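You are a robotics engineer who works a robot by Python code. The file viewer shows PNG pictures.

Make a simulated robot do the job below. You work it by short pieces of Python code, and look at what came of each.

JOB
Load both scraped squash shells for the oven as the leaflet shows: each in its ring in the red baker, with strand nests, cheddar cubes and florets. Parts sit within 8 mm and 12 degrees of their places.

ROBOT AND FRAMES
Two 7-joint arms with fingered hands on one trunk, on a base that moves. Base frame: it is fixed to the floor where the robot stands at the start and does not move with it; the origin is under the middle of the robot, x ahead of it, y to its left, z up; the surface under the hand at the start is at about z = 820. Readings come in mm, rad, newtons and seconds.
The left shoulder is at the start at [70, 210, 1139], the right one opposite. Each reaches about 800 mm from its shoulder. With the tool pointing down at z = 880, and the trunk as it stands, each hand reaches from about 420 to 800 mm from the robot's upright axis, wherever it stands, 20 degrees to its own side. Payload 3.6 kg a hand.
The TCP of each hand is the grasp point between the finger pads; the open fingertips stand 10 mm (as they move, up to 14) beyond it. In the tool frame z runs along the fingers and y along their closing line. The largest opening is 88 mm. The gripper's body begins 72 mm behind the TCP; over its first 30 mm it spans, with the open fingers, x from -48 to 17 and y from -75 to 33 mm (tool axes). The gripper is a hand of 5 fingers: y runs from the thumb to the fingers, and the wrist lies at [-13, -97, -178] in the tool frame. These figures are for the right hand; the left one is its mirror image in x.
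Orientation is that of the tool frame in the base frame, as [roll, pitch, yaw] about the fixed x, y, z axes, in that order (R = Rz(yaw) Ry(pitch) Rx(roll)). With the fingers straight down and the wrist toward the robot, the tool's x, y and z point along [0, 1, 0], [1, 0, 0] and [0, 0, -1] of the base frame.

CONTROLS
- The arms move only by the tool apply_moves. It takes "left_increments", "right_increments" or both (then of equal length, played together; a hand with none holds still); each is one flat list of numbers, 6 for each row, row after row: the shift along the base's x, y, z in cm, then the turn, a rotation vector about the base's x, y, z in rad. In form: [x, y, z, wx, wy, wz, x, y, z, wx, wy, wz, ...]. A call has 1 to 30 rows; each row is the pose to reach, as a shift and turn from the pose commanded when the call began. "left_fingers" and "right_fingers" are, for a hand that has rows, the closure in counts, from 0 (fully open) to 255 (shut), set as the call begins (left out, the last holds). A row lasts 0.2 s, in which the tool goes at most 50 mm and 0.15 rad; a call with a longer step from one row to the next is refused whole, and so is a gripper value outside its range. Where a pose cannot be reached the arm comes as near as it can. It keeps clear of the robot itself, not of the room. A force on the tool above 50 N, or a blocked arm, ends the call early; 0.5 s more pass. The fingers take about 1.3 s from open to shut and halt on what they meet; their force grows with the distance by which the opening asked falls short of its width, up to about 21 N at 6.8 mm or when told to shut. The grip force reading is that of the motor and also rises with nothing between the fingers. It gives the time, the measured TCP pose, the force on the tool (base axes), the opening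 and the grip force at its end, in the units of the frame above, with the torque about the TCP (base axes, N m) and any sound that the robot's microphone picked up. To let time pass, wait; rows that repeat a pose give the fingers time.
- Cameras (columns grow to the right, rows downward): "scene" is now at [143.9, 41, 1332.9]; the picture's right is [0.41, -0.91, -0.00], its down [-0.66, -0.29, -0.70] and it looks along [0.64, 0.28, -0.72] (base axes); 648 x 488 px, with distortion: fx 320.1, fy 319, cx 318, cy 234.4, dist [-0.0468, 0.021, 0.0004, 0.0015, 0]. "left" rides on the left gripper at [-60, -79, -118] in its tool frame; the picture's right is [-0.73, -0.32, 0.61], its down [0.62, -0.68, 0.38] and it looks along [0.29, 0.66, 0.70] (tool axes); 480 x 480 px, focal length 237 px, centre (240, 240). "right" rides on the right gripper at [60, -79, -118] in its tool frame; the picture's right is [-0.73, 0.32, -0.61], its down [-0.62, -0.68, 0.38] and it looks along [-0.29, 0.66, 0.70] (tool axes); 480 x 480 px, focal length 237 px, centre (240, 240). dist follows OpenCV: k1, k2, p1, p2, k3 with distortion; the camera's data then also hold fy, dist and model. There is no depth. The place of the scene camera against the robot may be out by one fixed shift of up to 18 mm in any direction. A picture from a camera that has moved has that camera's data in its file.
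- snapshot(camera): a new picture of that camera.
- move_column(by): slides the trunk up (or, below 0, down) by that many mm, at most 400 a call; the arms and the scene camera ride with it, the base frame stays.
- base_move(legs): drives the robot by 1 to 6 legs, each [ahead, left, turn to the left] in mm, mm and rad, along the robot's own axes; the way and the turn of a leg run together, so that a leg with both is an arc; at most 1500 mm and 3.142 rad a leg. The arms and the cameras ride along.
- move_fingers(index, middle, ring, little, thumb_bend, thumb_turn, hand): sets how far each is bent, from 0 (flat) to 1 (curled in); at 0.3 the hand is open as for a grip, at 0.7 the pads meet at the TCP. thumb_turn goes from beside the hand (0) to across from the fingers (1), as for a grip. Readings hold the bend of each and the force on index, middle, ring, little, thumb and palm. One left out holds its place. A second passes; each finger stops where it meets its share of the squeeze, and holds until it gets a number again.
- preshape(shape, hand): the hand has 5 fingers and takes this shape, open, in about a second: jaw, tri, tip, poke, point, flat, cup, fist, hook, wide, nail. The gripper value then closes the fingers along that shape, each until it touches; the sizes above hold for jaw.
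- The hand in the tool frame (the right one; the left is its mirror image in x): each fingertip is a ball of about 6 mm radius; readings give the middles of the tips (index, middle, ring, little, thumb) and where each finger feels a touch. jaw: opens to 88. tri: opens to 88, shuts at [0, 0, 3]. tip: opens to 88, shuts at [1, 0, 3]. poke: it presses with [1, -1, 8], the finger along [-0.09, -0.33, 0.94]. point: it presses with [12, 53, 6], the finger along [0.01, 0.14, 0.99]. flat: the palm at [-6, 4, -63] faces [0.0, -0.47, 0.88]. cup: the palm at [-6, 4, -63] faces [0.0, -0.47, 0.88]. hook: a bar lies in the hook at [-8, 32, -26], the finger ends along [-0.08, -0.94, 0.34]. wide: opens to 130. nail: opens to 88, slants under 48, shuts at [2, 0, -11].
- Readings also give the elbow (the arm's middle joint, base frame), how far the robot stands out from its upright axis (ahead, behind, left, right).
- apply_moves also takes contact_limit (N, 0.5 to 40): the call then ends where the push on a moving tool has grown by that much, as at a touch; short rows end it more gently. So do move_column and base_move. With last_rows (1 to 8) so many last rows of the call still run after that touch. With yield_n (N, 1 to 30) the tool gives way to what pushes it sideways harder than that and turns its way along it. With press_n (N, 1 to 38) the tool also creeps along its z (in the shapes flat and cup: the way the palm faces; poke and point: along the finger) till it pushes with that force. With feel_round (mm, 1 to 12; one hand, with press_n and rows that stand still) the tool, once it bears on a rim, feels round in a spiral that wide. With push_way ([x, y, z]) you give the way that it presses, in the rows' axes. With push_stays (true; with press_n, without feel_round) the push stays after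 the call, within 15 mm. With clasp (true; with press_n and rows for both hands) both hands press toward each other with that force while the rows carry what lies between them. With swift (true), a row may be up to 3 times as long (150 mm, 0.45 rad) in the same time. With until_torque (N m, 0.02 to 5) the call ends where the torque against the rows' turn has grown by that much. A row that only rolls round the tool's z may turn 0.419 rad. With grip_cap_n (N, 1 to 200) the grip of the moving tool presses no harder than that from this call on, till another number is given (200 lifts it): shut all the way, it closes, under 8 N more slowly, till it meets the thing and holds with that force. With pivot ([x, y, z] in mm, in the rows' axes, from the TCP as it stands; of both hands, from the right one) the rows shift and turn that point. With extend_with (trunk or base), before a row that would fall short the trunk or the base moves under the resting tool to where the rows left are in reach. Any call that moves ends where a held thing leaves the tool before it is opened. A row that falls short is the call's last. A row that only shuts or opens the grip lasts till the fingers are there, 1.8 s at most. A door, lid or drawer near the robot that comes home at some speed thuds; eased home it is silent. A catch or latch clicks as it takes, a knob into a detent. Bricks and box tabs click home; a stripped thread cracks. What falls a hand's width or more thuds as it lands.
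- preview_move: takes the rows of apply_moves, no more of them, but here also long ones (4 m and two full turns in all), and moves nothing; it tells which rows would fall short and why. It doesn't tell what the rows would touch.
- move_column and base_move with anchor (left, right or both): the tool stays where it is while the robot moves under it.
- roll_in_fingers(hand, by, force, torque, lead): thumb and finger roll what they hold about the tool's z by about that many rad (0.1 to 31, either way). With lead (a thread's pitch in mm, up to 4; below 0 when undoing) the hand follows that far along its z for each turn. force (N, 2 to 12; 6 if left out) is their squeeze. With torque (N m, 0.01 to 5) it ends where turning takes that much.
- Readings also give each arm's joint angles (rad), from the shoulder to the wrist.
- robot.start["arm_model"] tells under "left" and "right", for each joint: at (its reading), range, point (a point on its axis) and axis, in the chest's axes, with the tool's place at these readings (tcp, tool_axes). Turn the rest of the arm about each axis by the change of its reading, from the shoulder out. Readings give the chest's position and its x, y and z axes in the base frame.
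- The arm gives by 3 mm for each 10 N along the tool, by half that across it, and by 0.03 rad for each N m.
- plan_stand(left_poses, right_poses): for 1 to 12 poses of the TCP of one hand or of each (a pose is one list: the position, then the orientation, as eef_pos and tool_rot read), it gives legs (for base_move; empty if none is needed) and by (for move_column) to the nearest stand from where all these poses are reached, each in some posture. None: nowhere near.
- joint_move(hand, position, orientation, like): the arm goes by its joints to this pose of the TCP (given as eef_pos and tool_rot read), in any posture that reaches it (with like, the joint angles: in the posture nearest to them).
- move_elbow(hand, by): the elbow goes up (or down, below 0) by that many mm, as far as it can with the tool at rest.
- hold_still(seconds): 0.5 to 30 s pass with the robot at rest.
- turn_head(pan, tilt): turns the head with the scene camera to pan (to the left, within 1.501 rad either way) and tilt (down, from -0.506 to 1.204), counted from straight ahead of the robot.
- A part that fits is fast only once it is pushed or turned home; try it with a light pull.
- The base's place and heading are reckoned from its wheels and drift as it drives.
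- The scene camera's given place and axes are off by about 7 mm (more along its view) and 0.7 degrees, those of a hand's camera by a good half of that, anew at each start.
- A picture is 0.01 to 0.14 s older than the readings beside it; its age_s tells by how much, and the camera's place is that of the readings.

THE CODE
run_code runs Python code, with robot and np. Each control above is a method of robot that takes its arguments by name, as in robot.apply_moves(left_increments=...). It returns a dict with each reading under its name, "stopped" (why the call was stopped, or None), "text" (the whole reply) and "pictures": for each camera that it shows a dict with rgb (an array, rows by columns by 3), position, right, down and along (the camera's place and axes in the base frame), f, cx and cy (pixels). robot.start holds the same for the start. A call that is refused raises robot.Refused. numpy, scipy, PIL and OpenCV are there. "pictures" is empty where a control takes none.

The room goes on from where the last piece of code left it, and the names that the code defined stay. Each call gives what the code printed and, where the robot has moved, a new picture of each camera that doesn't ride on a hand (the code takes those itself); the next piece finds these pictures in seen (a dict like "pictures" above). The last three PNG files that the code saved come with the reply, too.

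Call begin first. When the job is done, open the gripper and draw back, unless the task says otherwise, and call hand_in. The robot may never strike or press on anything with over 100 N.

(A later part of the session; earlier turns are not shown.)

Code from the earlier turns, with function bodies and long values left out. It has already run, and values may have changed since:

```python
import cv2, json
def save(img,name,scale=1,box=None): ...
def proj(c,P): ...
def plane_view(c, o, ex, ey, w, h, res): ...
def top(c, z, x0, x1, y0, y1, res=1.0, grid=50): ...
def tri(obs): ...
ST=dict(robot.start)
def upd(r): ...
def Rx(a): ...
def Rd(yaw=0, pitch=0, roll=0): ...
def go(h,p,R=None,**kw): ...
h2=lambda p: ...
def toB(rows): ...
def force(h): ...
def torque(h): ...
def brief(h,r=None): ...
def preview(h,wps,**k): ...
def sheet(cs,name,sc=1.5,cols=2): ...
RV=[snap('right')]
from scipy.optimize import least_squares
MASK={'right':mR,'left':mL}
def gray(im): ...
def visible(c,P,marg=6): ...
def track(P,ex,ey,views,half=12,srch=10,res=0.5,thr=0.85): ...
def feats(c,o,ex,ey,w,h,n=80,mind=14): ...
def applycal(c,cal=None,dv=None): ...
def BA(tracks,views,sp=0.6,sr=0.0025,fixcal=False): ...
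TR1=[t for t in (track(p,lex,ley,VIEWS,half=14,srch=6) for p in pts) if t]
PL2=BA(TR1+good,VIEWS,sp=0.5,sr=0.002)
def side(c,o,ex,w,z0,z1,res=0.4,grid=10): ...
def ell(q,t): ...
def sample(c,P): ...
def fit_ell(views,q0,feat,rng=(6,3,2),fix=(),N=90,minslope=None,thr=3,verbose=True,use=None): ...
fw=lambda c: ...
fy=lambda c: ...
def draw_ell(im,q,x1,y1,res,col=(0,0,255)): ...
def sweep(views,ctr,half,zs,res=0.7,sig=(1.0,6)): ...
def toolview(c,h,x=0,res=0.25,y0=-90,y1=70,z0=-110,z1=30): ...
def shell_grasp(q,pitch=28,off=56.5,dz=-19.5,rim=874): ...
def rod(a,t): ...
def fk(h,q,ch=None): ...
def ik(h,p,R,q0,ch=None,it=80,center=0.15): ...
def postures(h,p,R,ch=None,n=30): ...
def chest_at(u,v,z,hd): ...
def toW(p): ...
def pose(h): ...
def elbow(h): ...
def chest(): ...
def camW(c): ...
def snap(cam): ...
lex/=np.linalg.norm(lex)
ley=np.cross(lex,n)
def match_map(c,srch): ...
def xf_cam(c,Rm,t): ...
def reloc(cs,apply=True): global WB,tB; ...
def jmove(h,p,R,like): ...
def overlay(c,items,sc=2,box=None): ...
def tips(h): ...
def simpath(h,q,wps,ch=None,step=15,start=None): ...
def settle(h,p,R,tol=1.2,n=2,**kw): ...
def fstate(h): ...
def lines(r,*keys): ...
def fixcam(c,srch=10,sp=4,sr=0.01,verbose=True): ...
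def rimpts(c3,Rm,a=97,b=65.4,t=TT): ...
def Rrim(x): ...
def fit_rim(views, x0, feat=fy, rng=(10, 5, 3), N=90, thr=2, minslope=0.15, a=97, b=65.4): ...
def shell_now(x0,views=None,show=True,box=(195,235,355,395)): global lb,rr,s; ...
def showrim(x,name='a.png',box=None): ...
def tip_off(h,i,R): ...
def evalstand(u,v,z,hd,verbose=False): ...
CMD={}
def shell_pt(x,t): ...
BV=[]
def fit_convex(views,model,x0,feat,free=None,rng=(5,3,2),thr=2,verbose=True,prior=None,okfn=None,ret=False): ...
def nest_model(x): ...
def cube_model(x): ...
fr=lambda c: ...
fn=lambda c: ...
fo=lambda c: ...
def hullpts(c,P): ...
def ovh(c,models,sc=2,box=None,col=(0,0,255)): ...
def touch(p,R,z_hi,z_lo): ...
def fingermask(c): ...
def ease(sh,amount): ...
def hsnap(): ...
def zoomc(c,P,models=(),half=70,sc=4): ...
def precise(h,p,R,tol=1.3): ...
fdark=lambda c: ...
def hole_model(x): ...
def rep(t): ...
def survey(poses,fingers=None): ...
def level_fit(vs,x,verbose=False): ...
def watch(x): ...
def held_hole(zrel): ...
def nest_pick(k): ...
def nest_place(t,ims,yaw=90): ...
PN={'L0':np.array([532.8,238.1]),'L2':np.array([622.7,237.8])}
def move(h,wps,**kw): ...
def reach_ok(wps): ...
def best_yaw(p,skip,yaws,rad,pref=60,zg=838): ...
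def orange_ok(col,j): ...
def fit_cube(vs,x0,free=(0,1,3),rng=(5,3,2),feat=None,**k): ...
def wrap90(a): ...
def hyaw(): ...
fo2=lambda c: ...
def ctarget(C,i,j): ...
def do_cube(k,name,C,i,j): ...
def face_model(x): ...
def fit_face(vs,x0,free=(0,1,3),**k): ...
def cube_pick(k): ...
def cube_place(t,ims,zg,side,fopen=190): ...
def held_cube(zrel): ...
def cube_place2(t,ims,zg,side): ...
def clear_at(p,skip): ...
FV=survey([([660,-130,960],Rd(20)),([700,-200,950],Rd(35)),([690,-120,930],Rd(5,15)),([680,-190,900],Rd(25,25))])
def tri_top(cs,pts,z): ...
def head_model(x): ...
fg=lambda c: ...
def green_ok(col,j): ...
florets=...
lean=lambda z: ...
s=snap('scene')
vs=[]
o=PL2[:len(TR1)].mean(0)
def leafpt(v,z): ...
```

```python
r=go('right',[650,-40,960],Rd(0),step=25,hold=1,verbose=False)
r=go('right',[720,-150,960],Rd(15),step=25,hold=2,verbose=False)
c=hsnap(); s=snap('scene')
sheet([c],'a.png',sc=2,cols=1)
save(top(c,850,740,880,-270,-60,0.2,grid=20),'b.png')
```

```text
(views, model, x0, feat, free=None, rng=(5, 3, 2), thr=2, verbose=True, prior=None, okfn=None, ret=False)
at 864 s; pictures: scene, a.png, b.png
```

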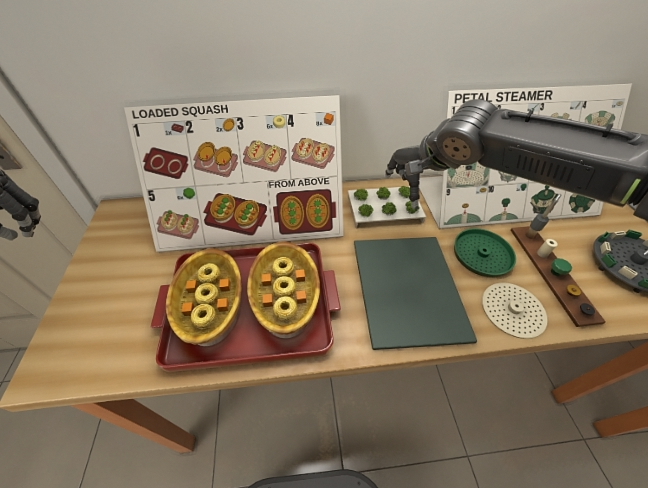

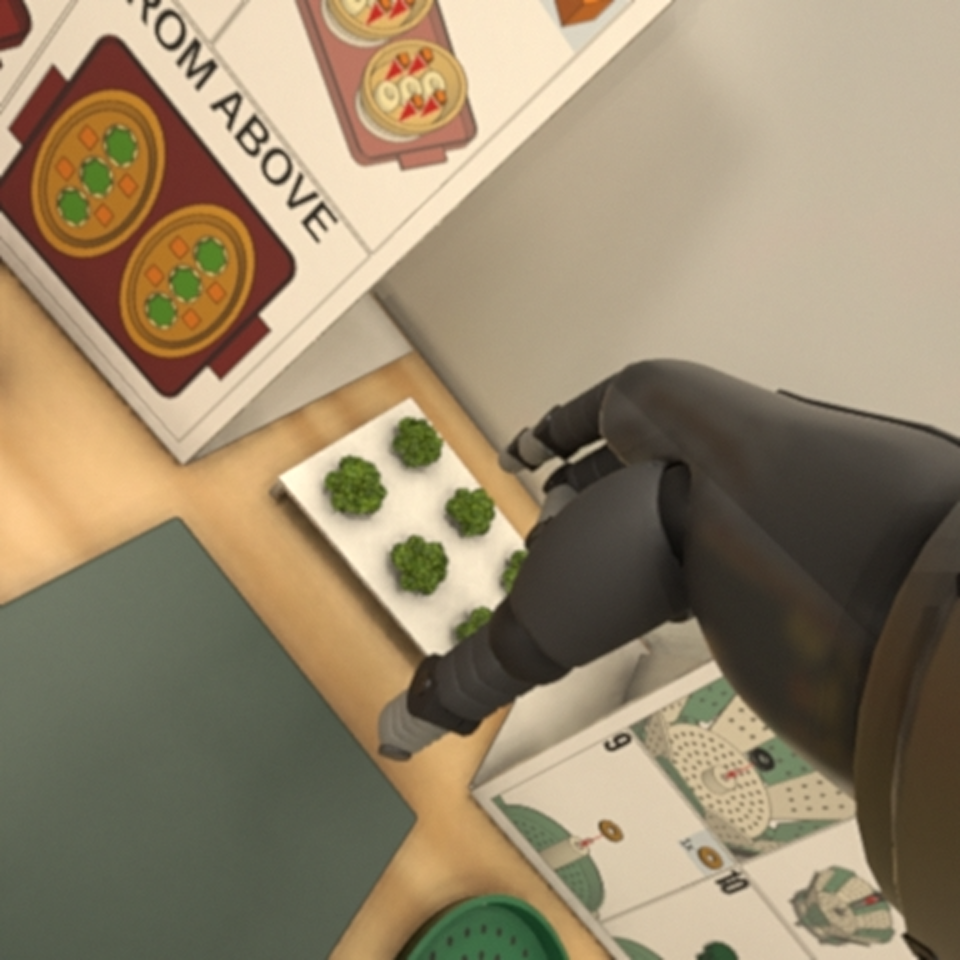

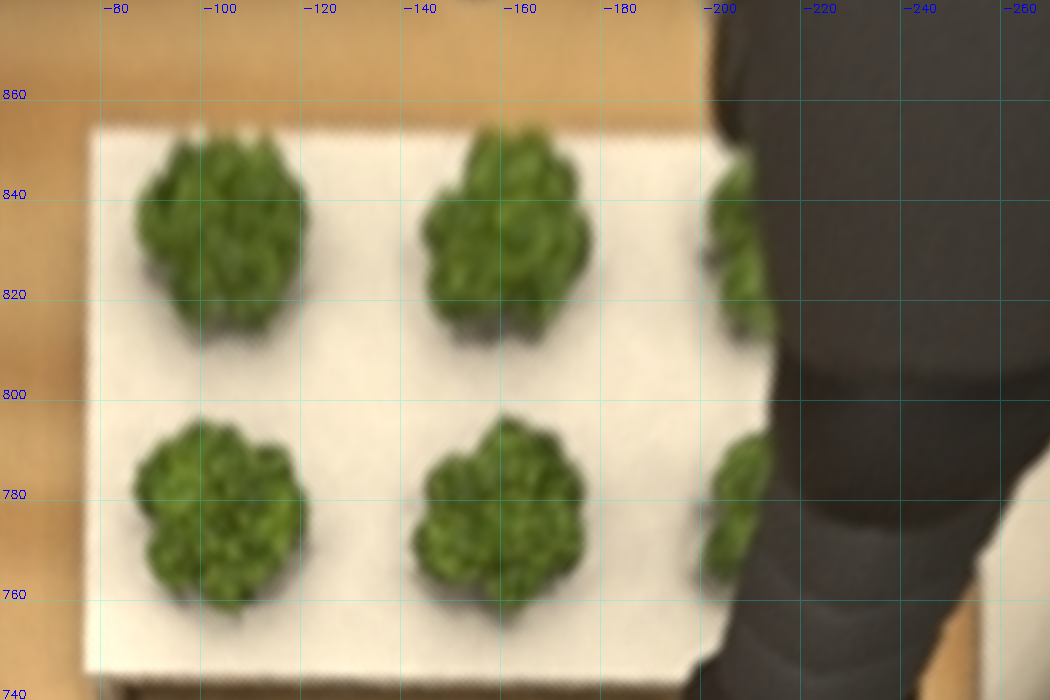

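```python
c0=c; fixcam(c0,sp=1,sr=0.002)
r=go('right',[740,-215,930],Rd(0),step=25,hold=2,verbose=False,fingers=104); c1=hsnap(); fixcam(c1,sp=1,sr=0.002)
r=go('right',[778,-160.5,900],Rd(15),step=15,hold=2,verbose=False); c2=hsnap(); fixcam(c2,sp=1,sr=0.002)
sheet([c1,c2],'a.png',sc=2)
FG=[(778,-104.8),(778,-160.8),(778,-216.8),(834.5,-104.8),(834.5,-160.8),(834.5,-216.8)]
FL=[]
for g in FG:
    x=fit_convex([c0,c1,c2],head_model,[g[0],g[1],850,16.5,12],fg,rng=(4,3,2),okfn=green_ok,prior=[0.05,0.05,0.2,0.2,0.2])
    FL.append(x)
ms=[head_model(x) for x in FL]
sheet([zoomc(c1,[806,-160,850],ms,half=120,sc=4),zoomc(c2,[806,-160,850],ms,half=120,sc=4)],'b.png')
```

```text
fixcam right 8 [ 0.87 -0.53  0.23] [-0.07 -0.06  0.03]
fixcam: few 0
fixcam: few 1
[ 773.14 -104.92  856.39   16.95   11.57] [34, 52, 56] med 0.53
[ 776.41 -160.17  848.51   16.95   18.18] [38, 18] med 0.63
[ 777.05 -221.18  850.14   20.63   12.33] [20] med 0.40
[ 830.05 -105.59  853.6    17.71    8.32] [21, 31, 28] med 0.46
[ 830.65 -160.9   850.3    16.35   18.26] [7, 37] med 0.32
[ 833.08 -215.65  849.9    16.44   11.96] [6] med 0.02
at 867 s; pictures: scene, a.png, b.png
```

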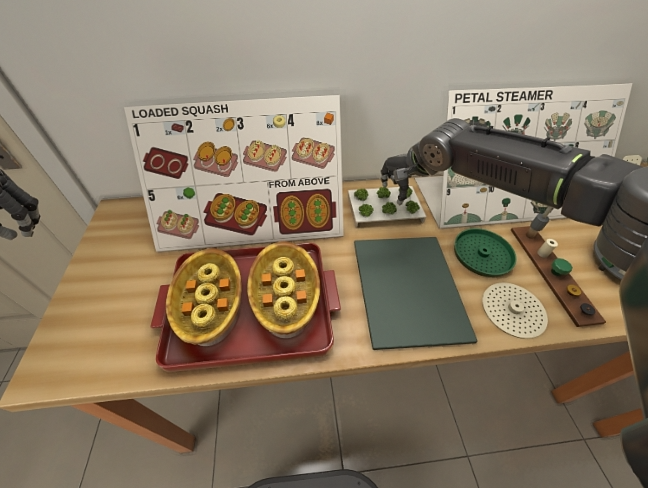

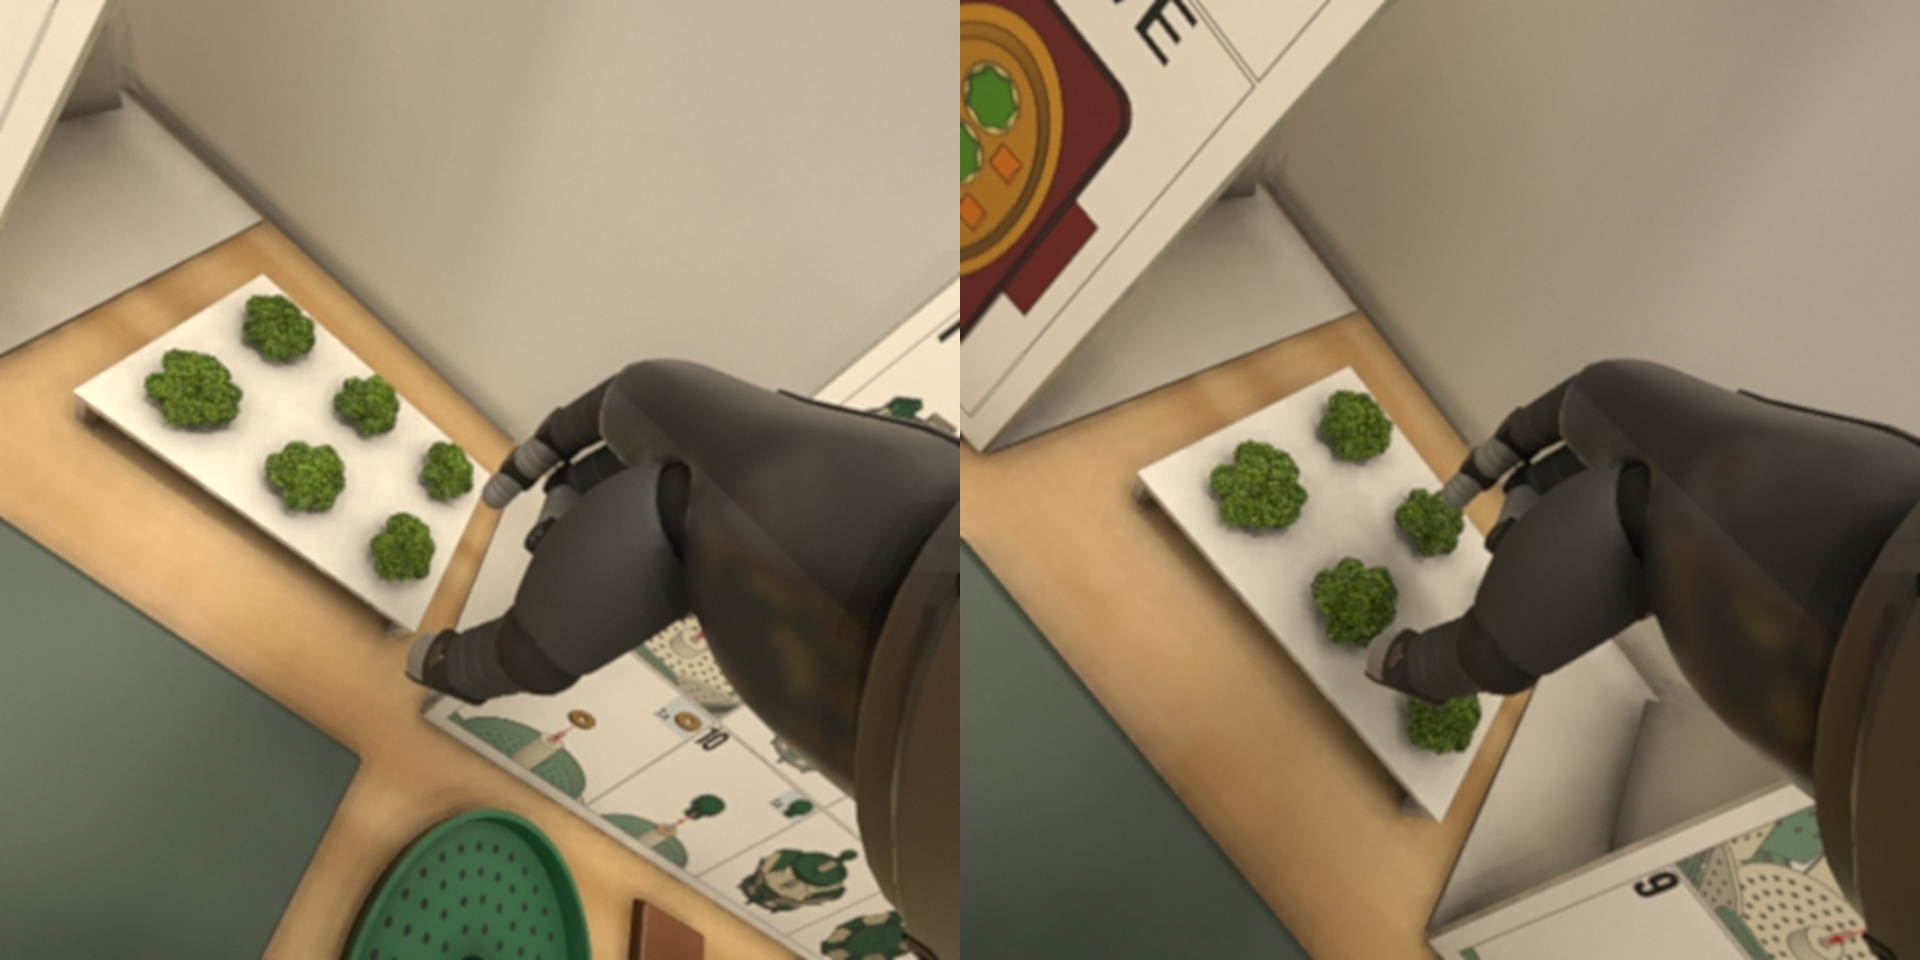

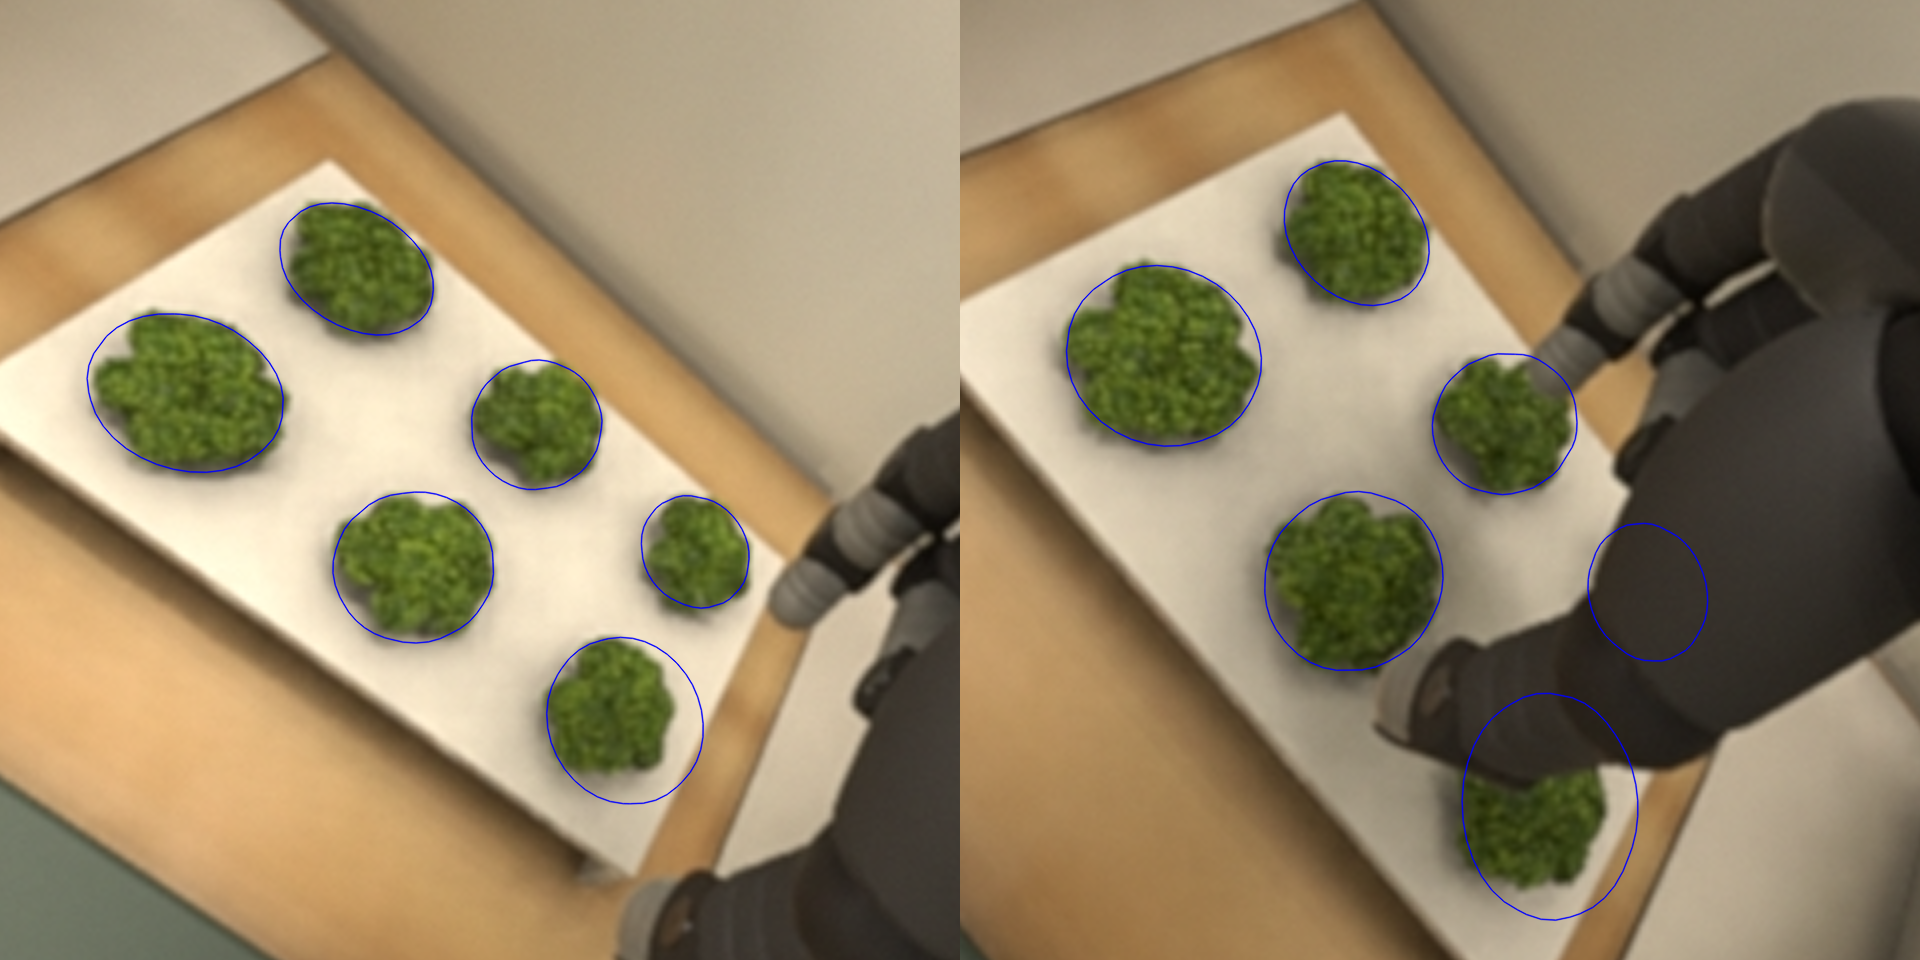

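```python
def gmask(c,sc=4):
    im=cv2.resize(np.asarray(c['rgb']).astype(np.float32),None,fx=sc,fy=sc,interpolation=cv2.INTER_CUBIC)
    R_,G_,B_=im[...,0],im[...,1],im[...,2]
    m=((G_>R_*1.0)&(B_<G_*0.55)).astype(np.uint8)
    m=cv2.morphologyEx(m,cv2.MORPH_CLOSE,np.ones((7,7),np.uint8)); m=cv2.morphologyEx(m,cv2.MORPH_OPEN,np.ones((5,5),np.uint8))
    return m
def gblob(c,P,sc=4):
    m=gmask(c,sc); n,lab=cv2.connectedComponents(m); u=((proj(c,P)[0]+0.5)*sc-0.5).astype(int)
    if not(0<=u[0]<m.shape[1] and 0<=u[1]<m.shape[0]) or lab[u[1],u[0]]==0: return None
    cs_,_=cv2.findContours((lab==lab[u[1],u[0]]).astype(np.uint8),cv2.RETR_EXTERNAL,cv2.CHAIN_APPROX_NONE)
    k=max(cs_,key=cv2.contourArea)[:,0]; return (k+0.5)/sc-0.5
def hullpts(uv): return cv2.convexHull(uv.astype(np.float32))[:,0]
dirs=np.c_[np.cos(np.linspace(0,2*np.pi,48,endpoint=False)),np.sin(np.linspace(0,2*np.pi,48,endpoint=False))]
def fit_head(views,x0,free=(0,1,2,3,4),prior=None,verbose=True,extra=None):
    obs=[]
    for c in views:
        k=gblob(c,np.array(x0[:3],float))
        if k is None: continue
        sup=k@dirs.T; i=sup.argmax(0); pts=k[i]; ok=np.ones(len(dirs),bool)
        if 'mask' in c:
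            mk=cv2.dilate(np.asarray(c['mask']).astype(np.uint8),np.ones((3,3),np.uint8)); q=np.clip(np.round(pts).astype(int),0,479); ok=mk[q[:,1],q[:,0]]==0
        obs.append((c,sup.max(0),ok))
    x=np.array(x0,float); free=list(free)
    def res(z):
        xx=x.copy(); xx[free]=z; P=head_model(xx)
        o=[((proj(c,P)@dirs.T).max(0)-s)[ok] for c,s,ok in obs]
        if prior is not None: o.append((z-np.array(x0,float)[free])*np.array(prior))
        return np.concatenate(o)
    s_=least_squares(res,x[free],loss='soft_l1',f_scale=1.0); x[free]=s_.x
    if verbose: print(x,[int(o[2].sum()) for o in obs],'med %.2f'%np.median(np.abs(s_.fun)))
    return x
print(np.asarray(c1['mask']).mean(), c1['mask'].dtype)
FL=[fit_head([c0,c1,c2],[g[0],g[1],851,16.5,11],prior=[0,0,0.3,0.1,0.3]) for g in FG]
ms=[head_model(x) for x in FL]
sheet([zoomc(c1,[806,-160,850],ms,half=120,sc=4),zoomc(c2,[806,-160,850],ms,half=120,sc=4)],'b.png')
sheet([top(c1,842,740,880,-270,-60,0.25,grid=20),top(c2,842,740,880,-270,-60,0.25,grid=20)],'a.png')
print(tips('right'))
```

```text
0.20838541666666666 uint8
[ 774.99 -104.56  853.53   16.4    11.02] [48, 48, 48] med 0.62
[ 776.34 -160.04  850.58   16.75    9.87] [4, 48, 17] med 0.62
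[ 774.25 -217.65  851.01   16.37   11.18] [12, 0] med 0.15
[ 830.44 -105.62  853.4    16.21   10.74] [24, 48, 39] med 0.49
[ 831.69 -160.95  851.58   15.89   12.56] [5, 48, 0] med 0.38
[ 834.05 -214.67  850.99   13.24   11.17] [11] med 0.13
Traceback (most recent call last):
  File "code106", line 35, in <module>
    sheet([zoomc(c1,[806,-160,850],ms,half=120,sc=4),zoomc(c2,[806,-160,850],ms,half=120,sc=4)],'b.png')
           ~~~~~^^^^^^^^^^^^^^^^^^^^^^^^^^^^^^^^^^^^
  File "code73", line 7, in zoomc
    u=np.clip(proj(c,P)[0].astype(int),half,480-half); return ovh(c,models,sc,(u[0]-half,u[1]-half,u[0]+half,u[1]+half))
                                                              ~~~^^^^^^^^^^^^^^^^^^^^^^^^^^^^^^^^^^^^^^^^^^^^^^^^^^^^^^^
  File "code69", line 11, in ovh
    h=hullpts(c,P)
TypeError: hullpts() takes 1 positional argument but 2 were given
at 867 s; pictures: none, as the robot has not moved
```

```python
def hullpts(c,P):
    uv=proj(c,P); return cv2.convexHull(uv.astype(np.float32)).reshape(-1,2)
def fmask2(c):
    im=np.asarray(c['rgb']).astype(float); mx=im.max(2); mn=im.min(2)
    base=cv2.dilate(MASK['right'],np.ones((9,9),np.uint8))
    poly=np.zeros((480,480),np.uint8); cv2.fillPoly(poly,[np.array([[200,230],[300,180],[400,300],[290,380],[180,390]])],1)
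    m=(((mx-mn)/(mx+1)<0.5)&(im[...,0]>=im[...,1]+1)&(mx<118)&((base>0)|(poly>0))).astype(np.uint8)
    m=cv2.morphologyEx(m,cv2.MORPH_OPEN,np.ones((7,7),np.uint8))
    return cv2.dilate(m,np.ones((3,3),np.uint8))
for c in (c0,c1,c2): c['mask']=fmask2(c)
FL=[fit_head([c0,c1,c2],[g[0],g[1],851,16.5,11],prior=[0,0,0.3,0.1,0.3]) for g in FG]
ms=[head_model(x) for x in FL]
sheet([zoomc(c1,[806,-160,850],ms,half=120,sc=4),zoomc(c2,[806,-160,850],ms,half=120,sc=4)],'b.png')
sheet([top(c1,842,740,880,-270,-60,0.25,grid=20),top(c2,842,740,880,-270,-60,0.25,grid=20)],'a.png')
print(tips('right'))
```

```text
[ 774.99 -104.56  853.53   16.4    11.02] [48, 48, 48] med 0.62
[ 774.48 -159.92  853.29   16.07   12.29] [48, 48, 47] med 0.61
[ 773.95 -215.28  852.35   16.06   11.61] [48, 28] med 0.86
[ 831.87 -105.17  851.91   16.09   11.27] [48, 48, 48] med 0.52
[ 830.26 -160.9   852.47   15.69   12.1 ] [48, 48, 44] med 0.49
[ 831.8  -216.58  851.04   15.29   11.83] [48] med 0.47
[[ 808.13 -151.45  897.45]
 [ 777.11 -167.19  938.9 ]
 [ 777.36 -181.62  946.71]
 [ 778.92 -192.07  953.01]
 [ 747.03 -167.57  898.55]]
at 867 s; pictures: b.png, a.png
```

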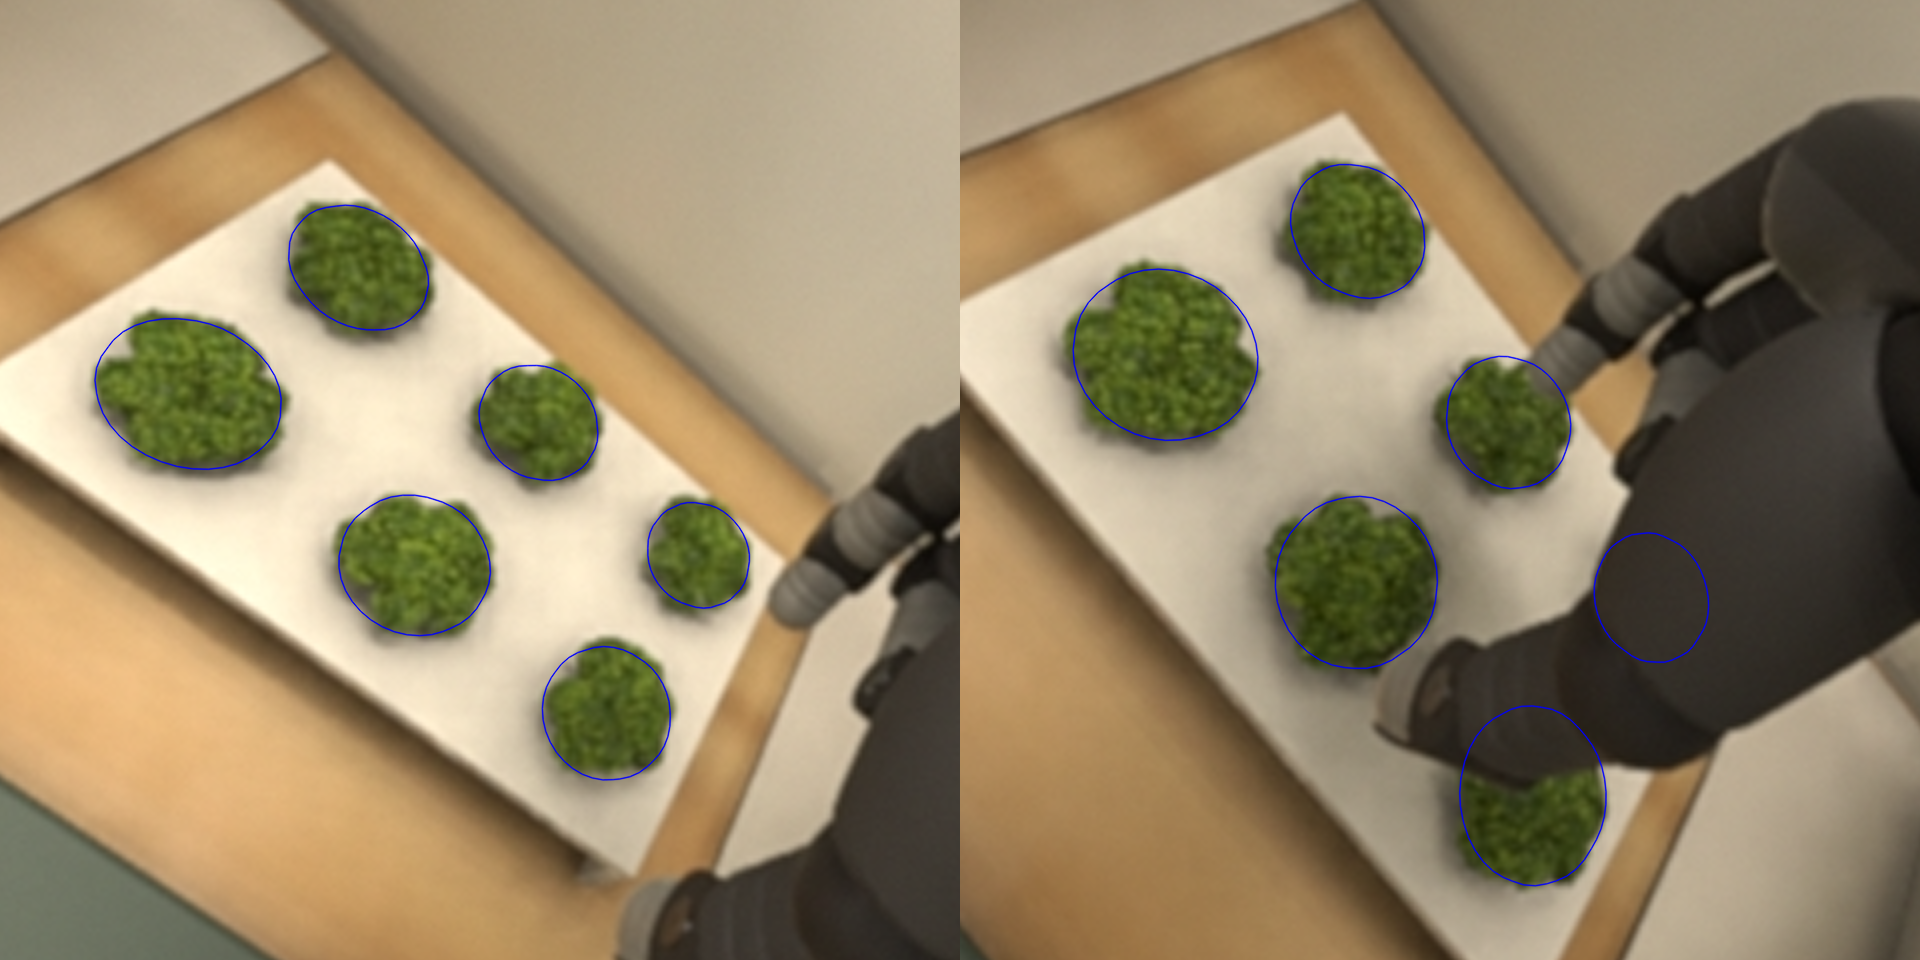

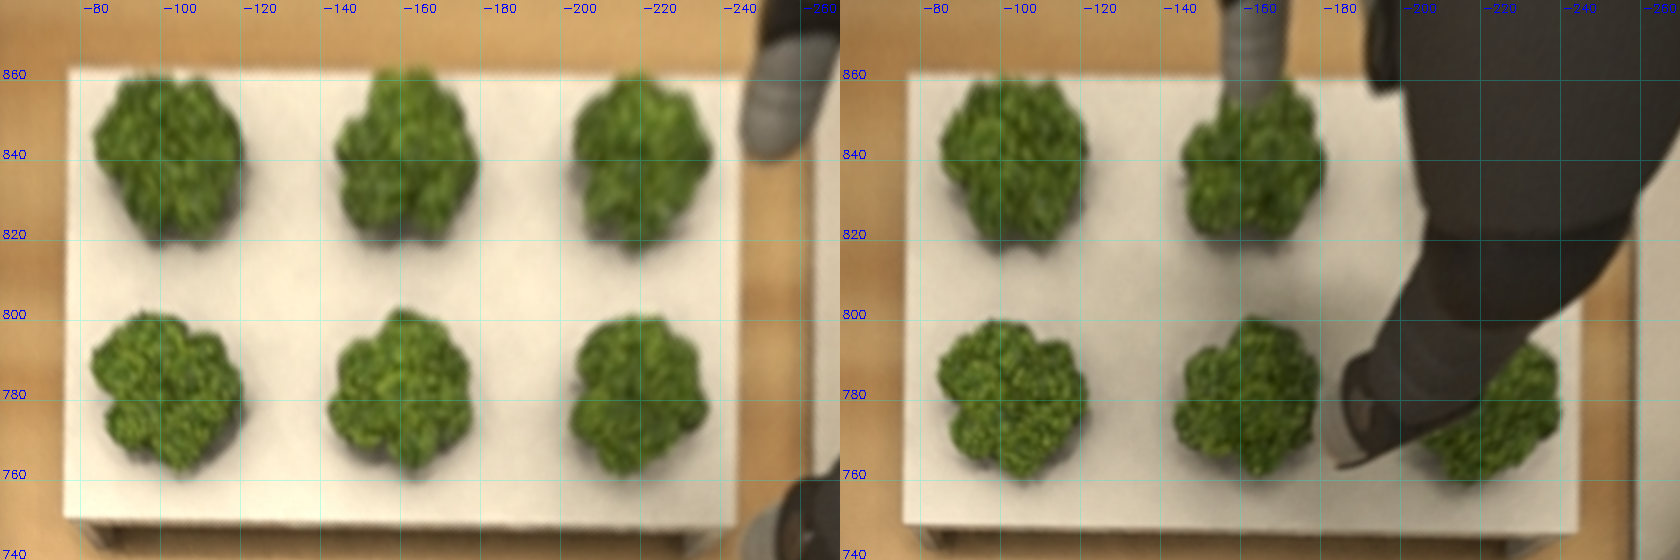

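```python
FG=[np.array(a) for a in [(777.6,-104.5),(776.8,-160.3),(776.0,-216.2),(833.6,-105.2),(832.8,-161.0),(832.2,-216.9)]]
ZF=853.8
def hsnap2():
    c=snap('right'); c['mask']=fmask2(c); return c
Rg=Rd(20); g=np.r_[FG[1],ZF]
r=go('right',g+[0,0,28],Rg,step=8,hold=3,fingers=120,verbose=False); rep(g+[0,0,28]); fstate('right')
ca=hsnap2(); x=fit_head([ca],[g[0],g[1],851,16.2,11.5],free=(0,1,3),prior=[0,0,0.3])
r=go('right',g,Rg,step=4,hold=2,contact_limit=2,verbose=False); rep(g); print(r['stopped']); fstate('right'); lines(r,'right_touch')
cb=hsnap2(); x2=fit_head([ca,cb,c2],[g[0],g[1],851,16.2,11.5],prior=[0,0,0.1,0.1,0.1])
sheet([zoomc(ca,g,[head_model(x)],half=90,sc=5),zoomc(cb,g,[head_model(x2)],half=90,sc=5)],'a.png'); print(tips('right'))
```

```text
err [ 1.21 -0.7  -0.8 ] cmd [ 0.36 -0.21 -0.24] F [ 0.2  -0.04  0.1 ] chest z 1178.4
  w 46.3 gf 0.1 ff [0.0, 0.1, 0.0, 0.1, 0.0, 0.1] F [ 0.2  -0.04  0.1 ] T [-0.02  0.   -0.01]
[ 776.22 -159.9   851.     16.56   11.5 ] [45] med 0.97
   err [ 0.74 -1.01  0.1 ] cmd [ 0.22 -0.3   0.03] F [ 0.39 -0.59 -0.4 ] chest z 1178.4
None
  w 46.3 gf 0.0 ff [0.1, 0.1, 0.1, 0.1, 0.1, 0.0] F [ 0.39 -0.59 -0.4 ] T [ 0.04 -0.01 -0.04]
[]
[ 773.35 -159.17  854.28   15.86   13.9 ] [45, 17, 47] med 0.77
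[[ 804.18 -151.16  850.54]
 [ 777.05 -169.25  894.23]
 [ 778.71 -182.98  899.79]
 [ 780.42 -192.43  906.24]
 [ 749.36 -171.    850.85]]
at 870 s; pictures: scene, a.png
```

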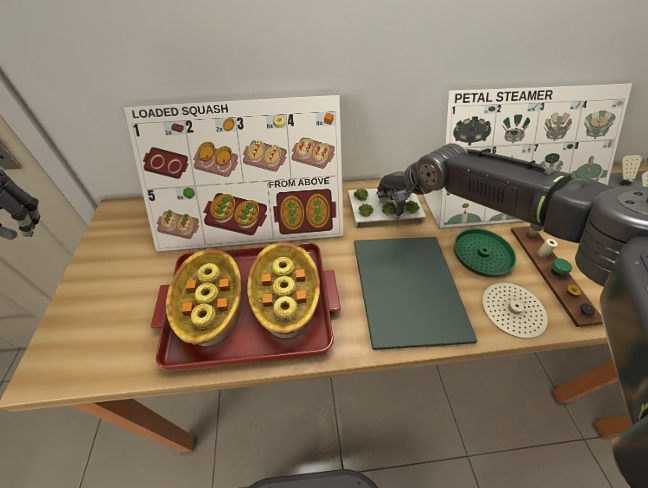

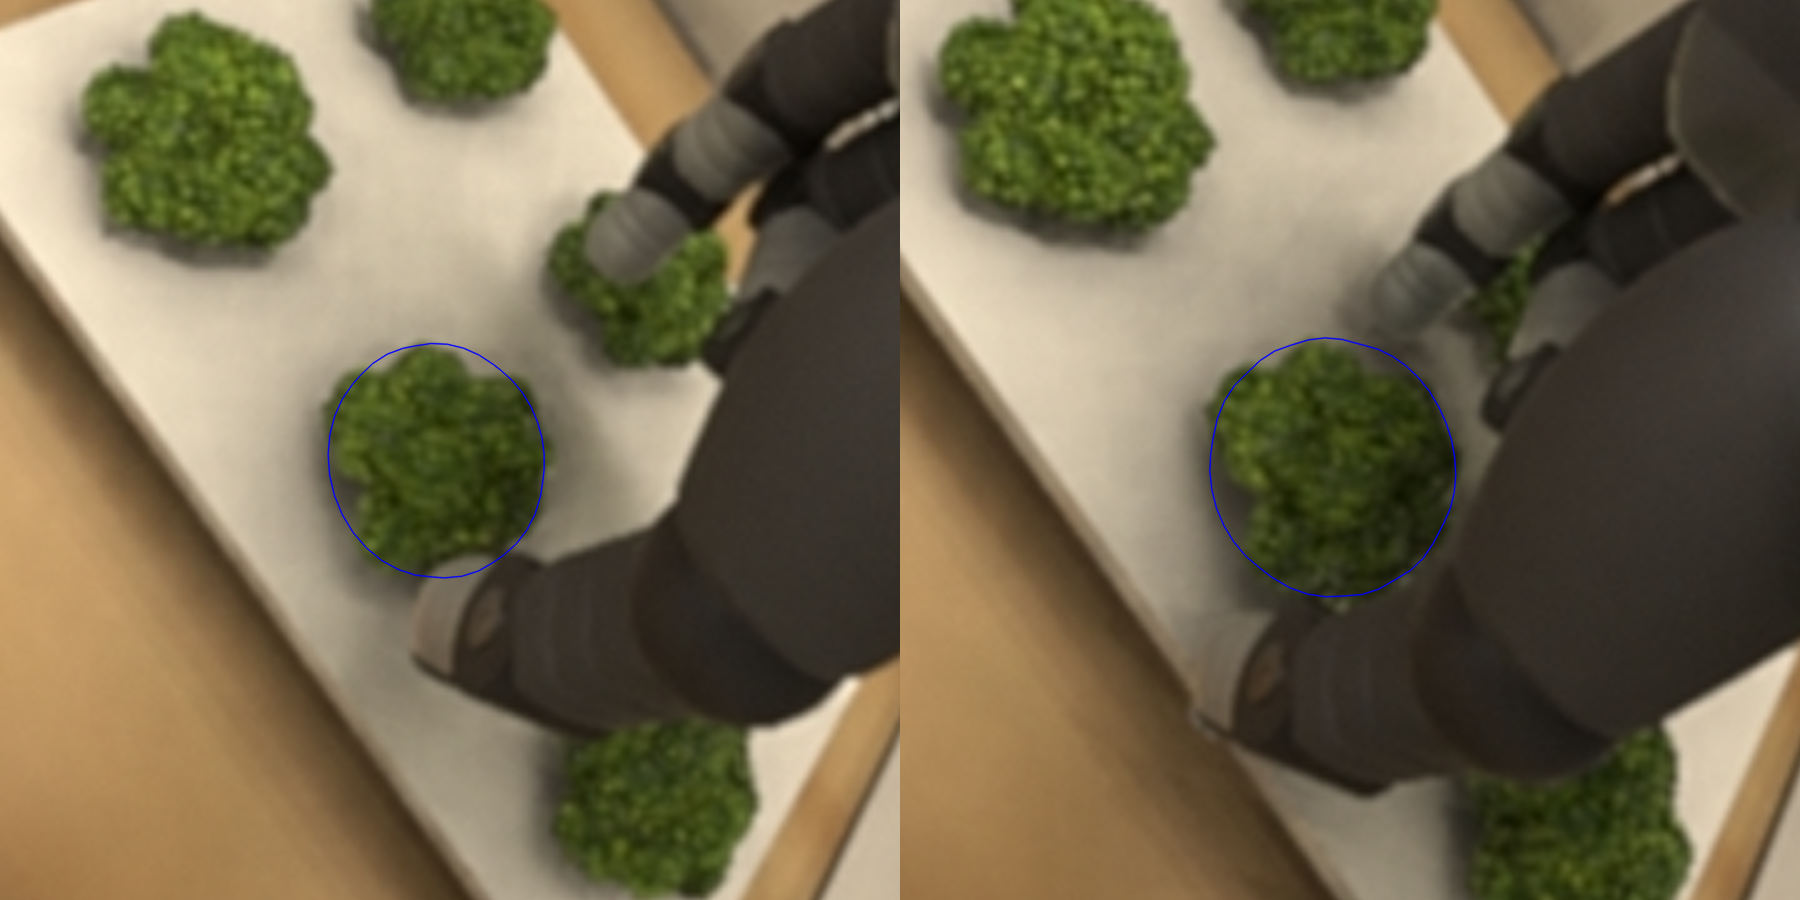

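```python
r=go('right',g+[-0.5,0.5,0],Rg,step=2,hold=2,verbose=False); rep(g)
r=go('right',None,None,fingers=158,hold=4,verbose=False); fstate('right'); lines(r,'right_touch')
cc=hsnap2()
r=go('right',None,None,fingers=174,hold=4,verbose=False); fstate('right'); print([l for l in r['text'].split('\n') if 'touch' in l])
cd=hsnap2()
sheet([zoomc(cc,g,[],half=90,sc=5),zoomc(cd,g,[],half=90,sc=5)],'a.png'); print(tips('right'))
```

```text
err [-0.04  1.18 -1.  ] cmd [-0.36  0.7  -0.3 ] F [-0.29  0.06 -0.1 ] chest z 1178.4
  w 30.9 gf 0.9 ff [0.8, 0.1, 0.0, 0.0, 1.0, 0.0] F [-0.55  0.82  2.  ] T [-0.01  0.   -0.05]
['right_touch: [[-0.2, 17.2, 5.2], -, -, -, [-0.2, -18.3, 3.5]]']
  w 31.6 gf 5.9 ff [5.4, 0.0, 0.1, 0.0, 5.5, 0.0] F [0.49 0.41 0.7 ] T [-0.02  0.02 -0.02]
['right_touch: [[0.9, 16.3, 4.0], -, -, -, [-0.7, -17.9, 3.1]]']
[[ 796.61 -152.    850.64]
 [ 776.17 -166.5   901.48]
 [ 779.48 -181.18  905.81]
 [ 782.12 -190.46  910.96]
 [ 756.42 -166.7   851.46]]
at 874 s; pictures: scene, a.png
```

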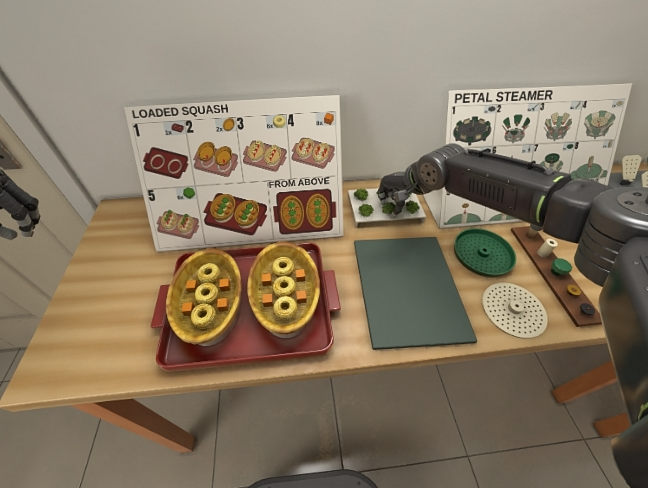

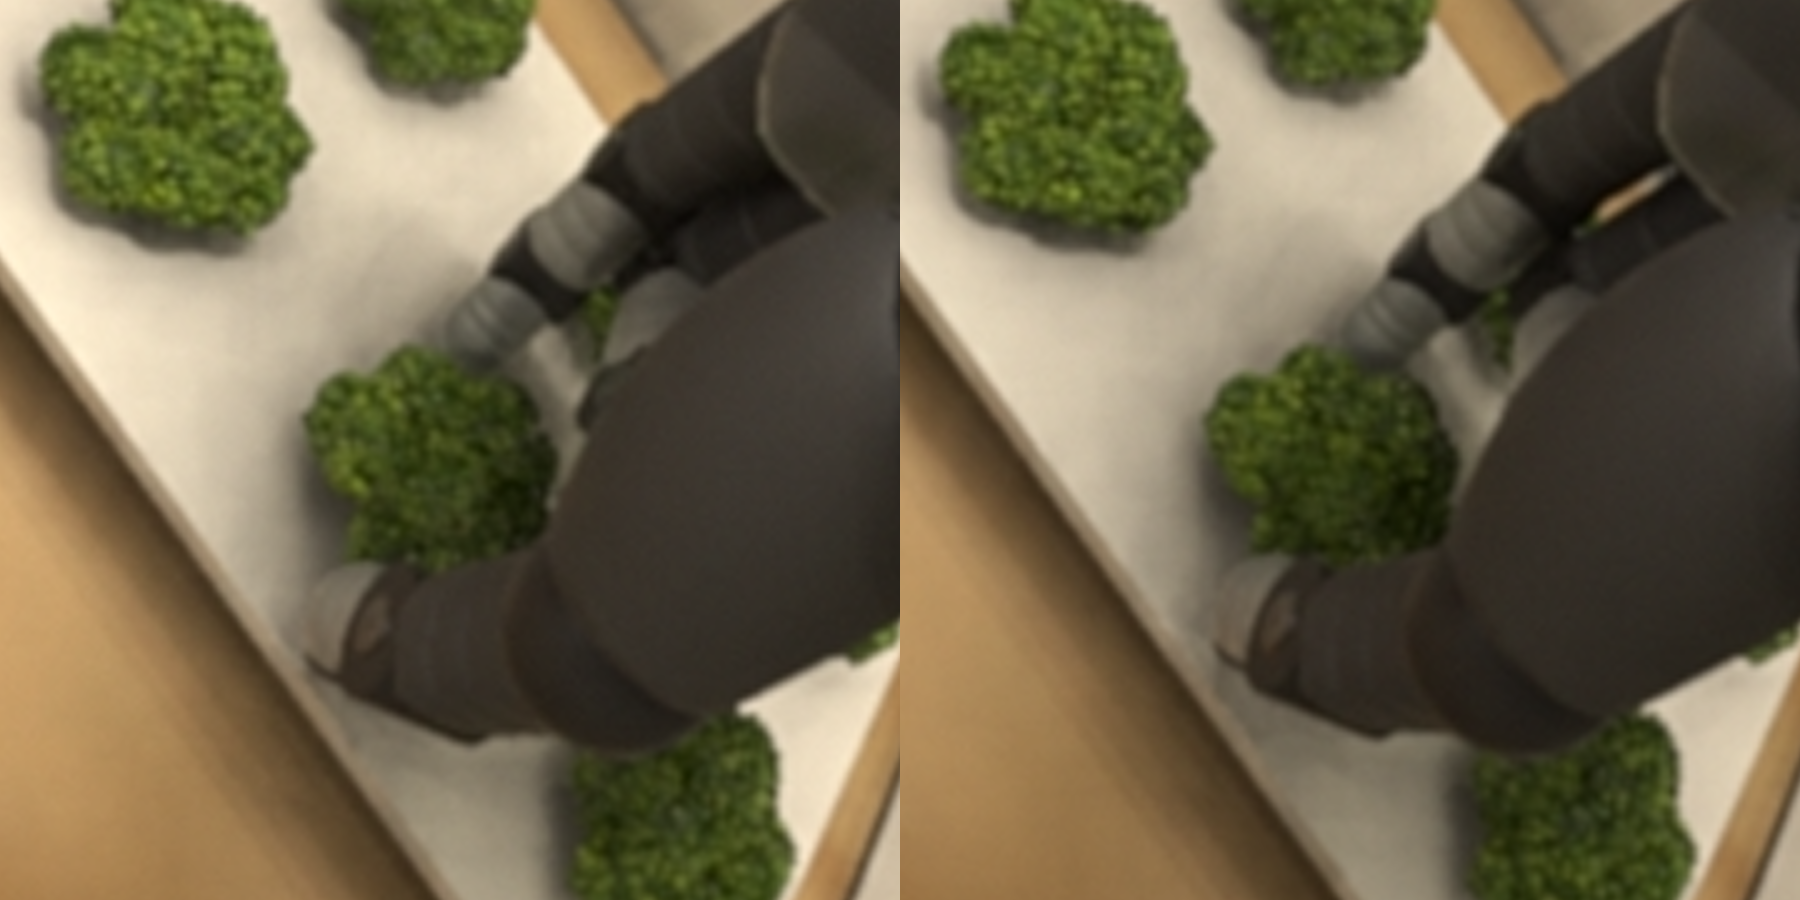

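```python
def touch(r): print('  ',[l for l in r['text'].split('\n') if 'right_touch' in l])
r=go('right',g+[0,0,12],Rg,step=3,hold=1,contact_limit=3,verbose=False); rep(g+[0,0,12]); fstate('right'); touch(r); print(r['stopped'])
ce=hsnap2()
assert not r['stopped']
r=go('right',g+[0,0,50],Rg,step=6,hold=2,verbose=False); fstate('right'); touch(r)
cf=hsnap2(); s=snap('scene'); p,_=pose('right')
u=proj(s,p)[0].astype(int); im=cv2.resize(np.asarray(s['rgb'])[u[1]-45:u[1]+45,u[0]-45:u[0]+45].astype(np.uint8),(900,900),interpolation=cv2.INTER_CUBIC)
sheet([zoomc(cf,p,[],half=90,sc=5),im],'a.png')
```

```text
err [-0.08  0.99 -0.3 ] cmd [-0.02  0.3  -0.09] F [-0.26  0.25  0.  ] chest z 1178.4
  w 31.5 gf 5.7 ff [5.2, 0.1, 0.0, 0.1, 5.3, 0.1] F [-0.26  0.25  0.  ] T [-0.   -0.01  0.02]
   ['right_touch: [[1.2, 17.5, 4.2], -, -, -, [-0.4, -17.4, 3.3]]']
None
  w 30.6 gf 6.1 ff [5.0, 0.1, 0.0, 0.1, 5.1, 0.0] F [0.55 0.2  0.5 ] T [-0.04 -0.02  0.04]
   ['right_touch: [[0.6, 16.3, 4.8], -, -, -, [0.8, -18.2, 3.3]]']
at 878 s; pictures: scene, a.png
```

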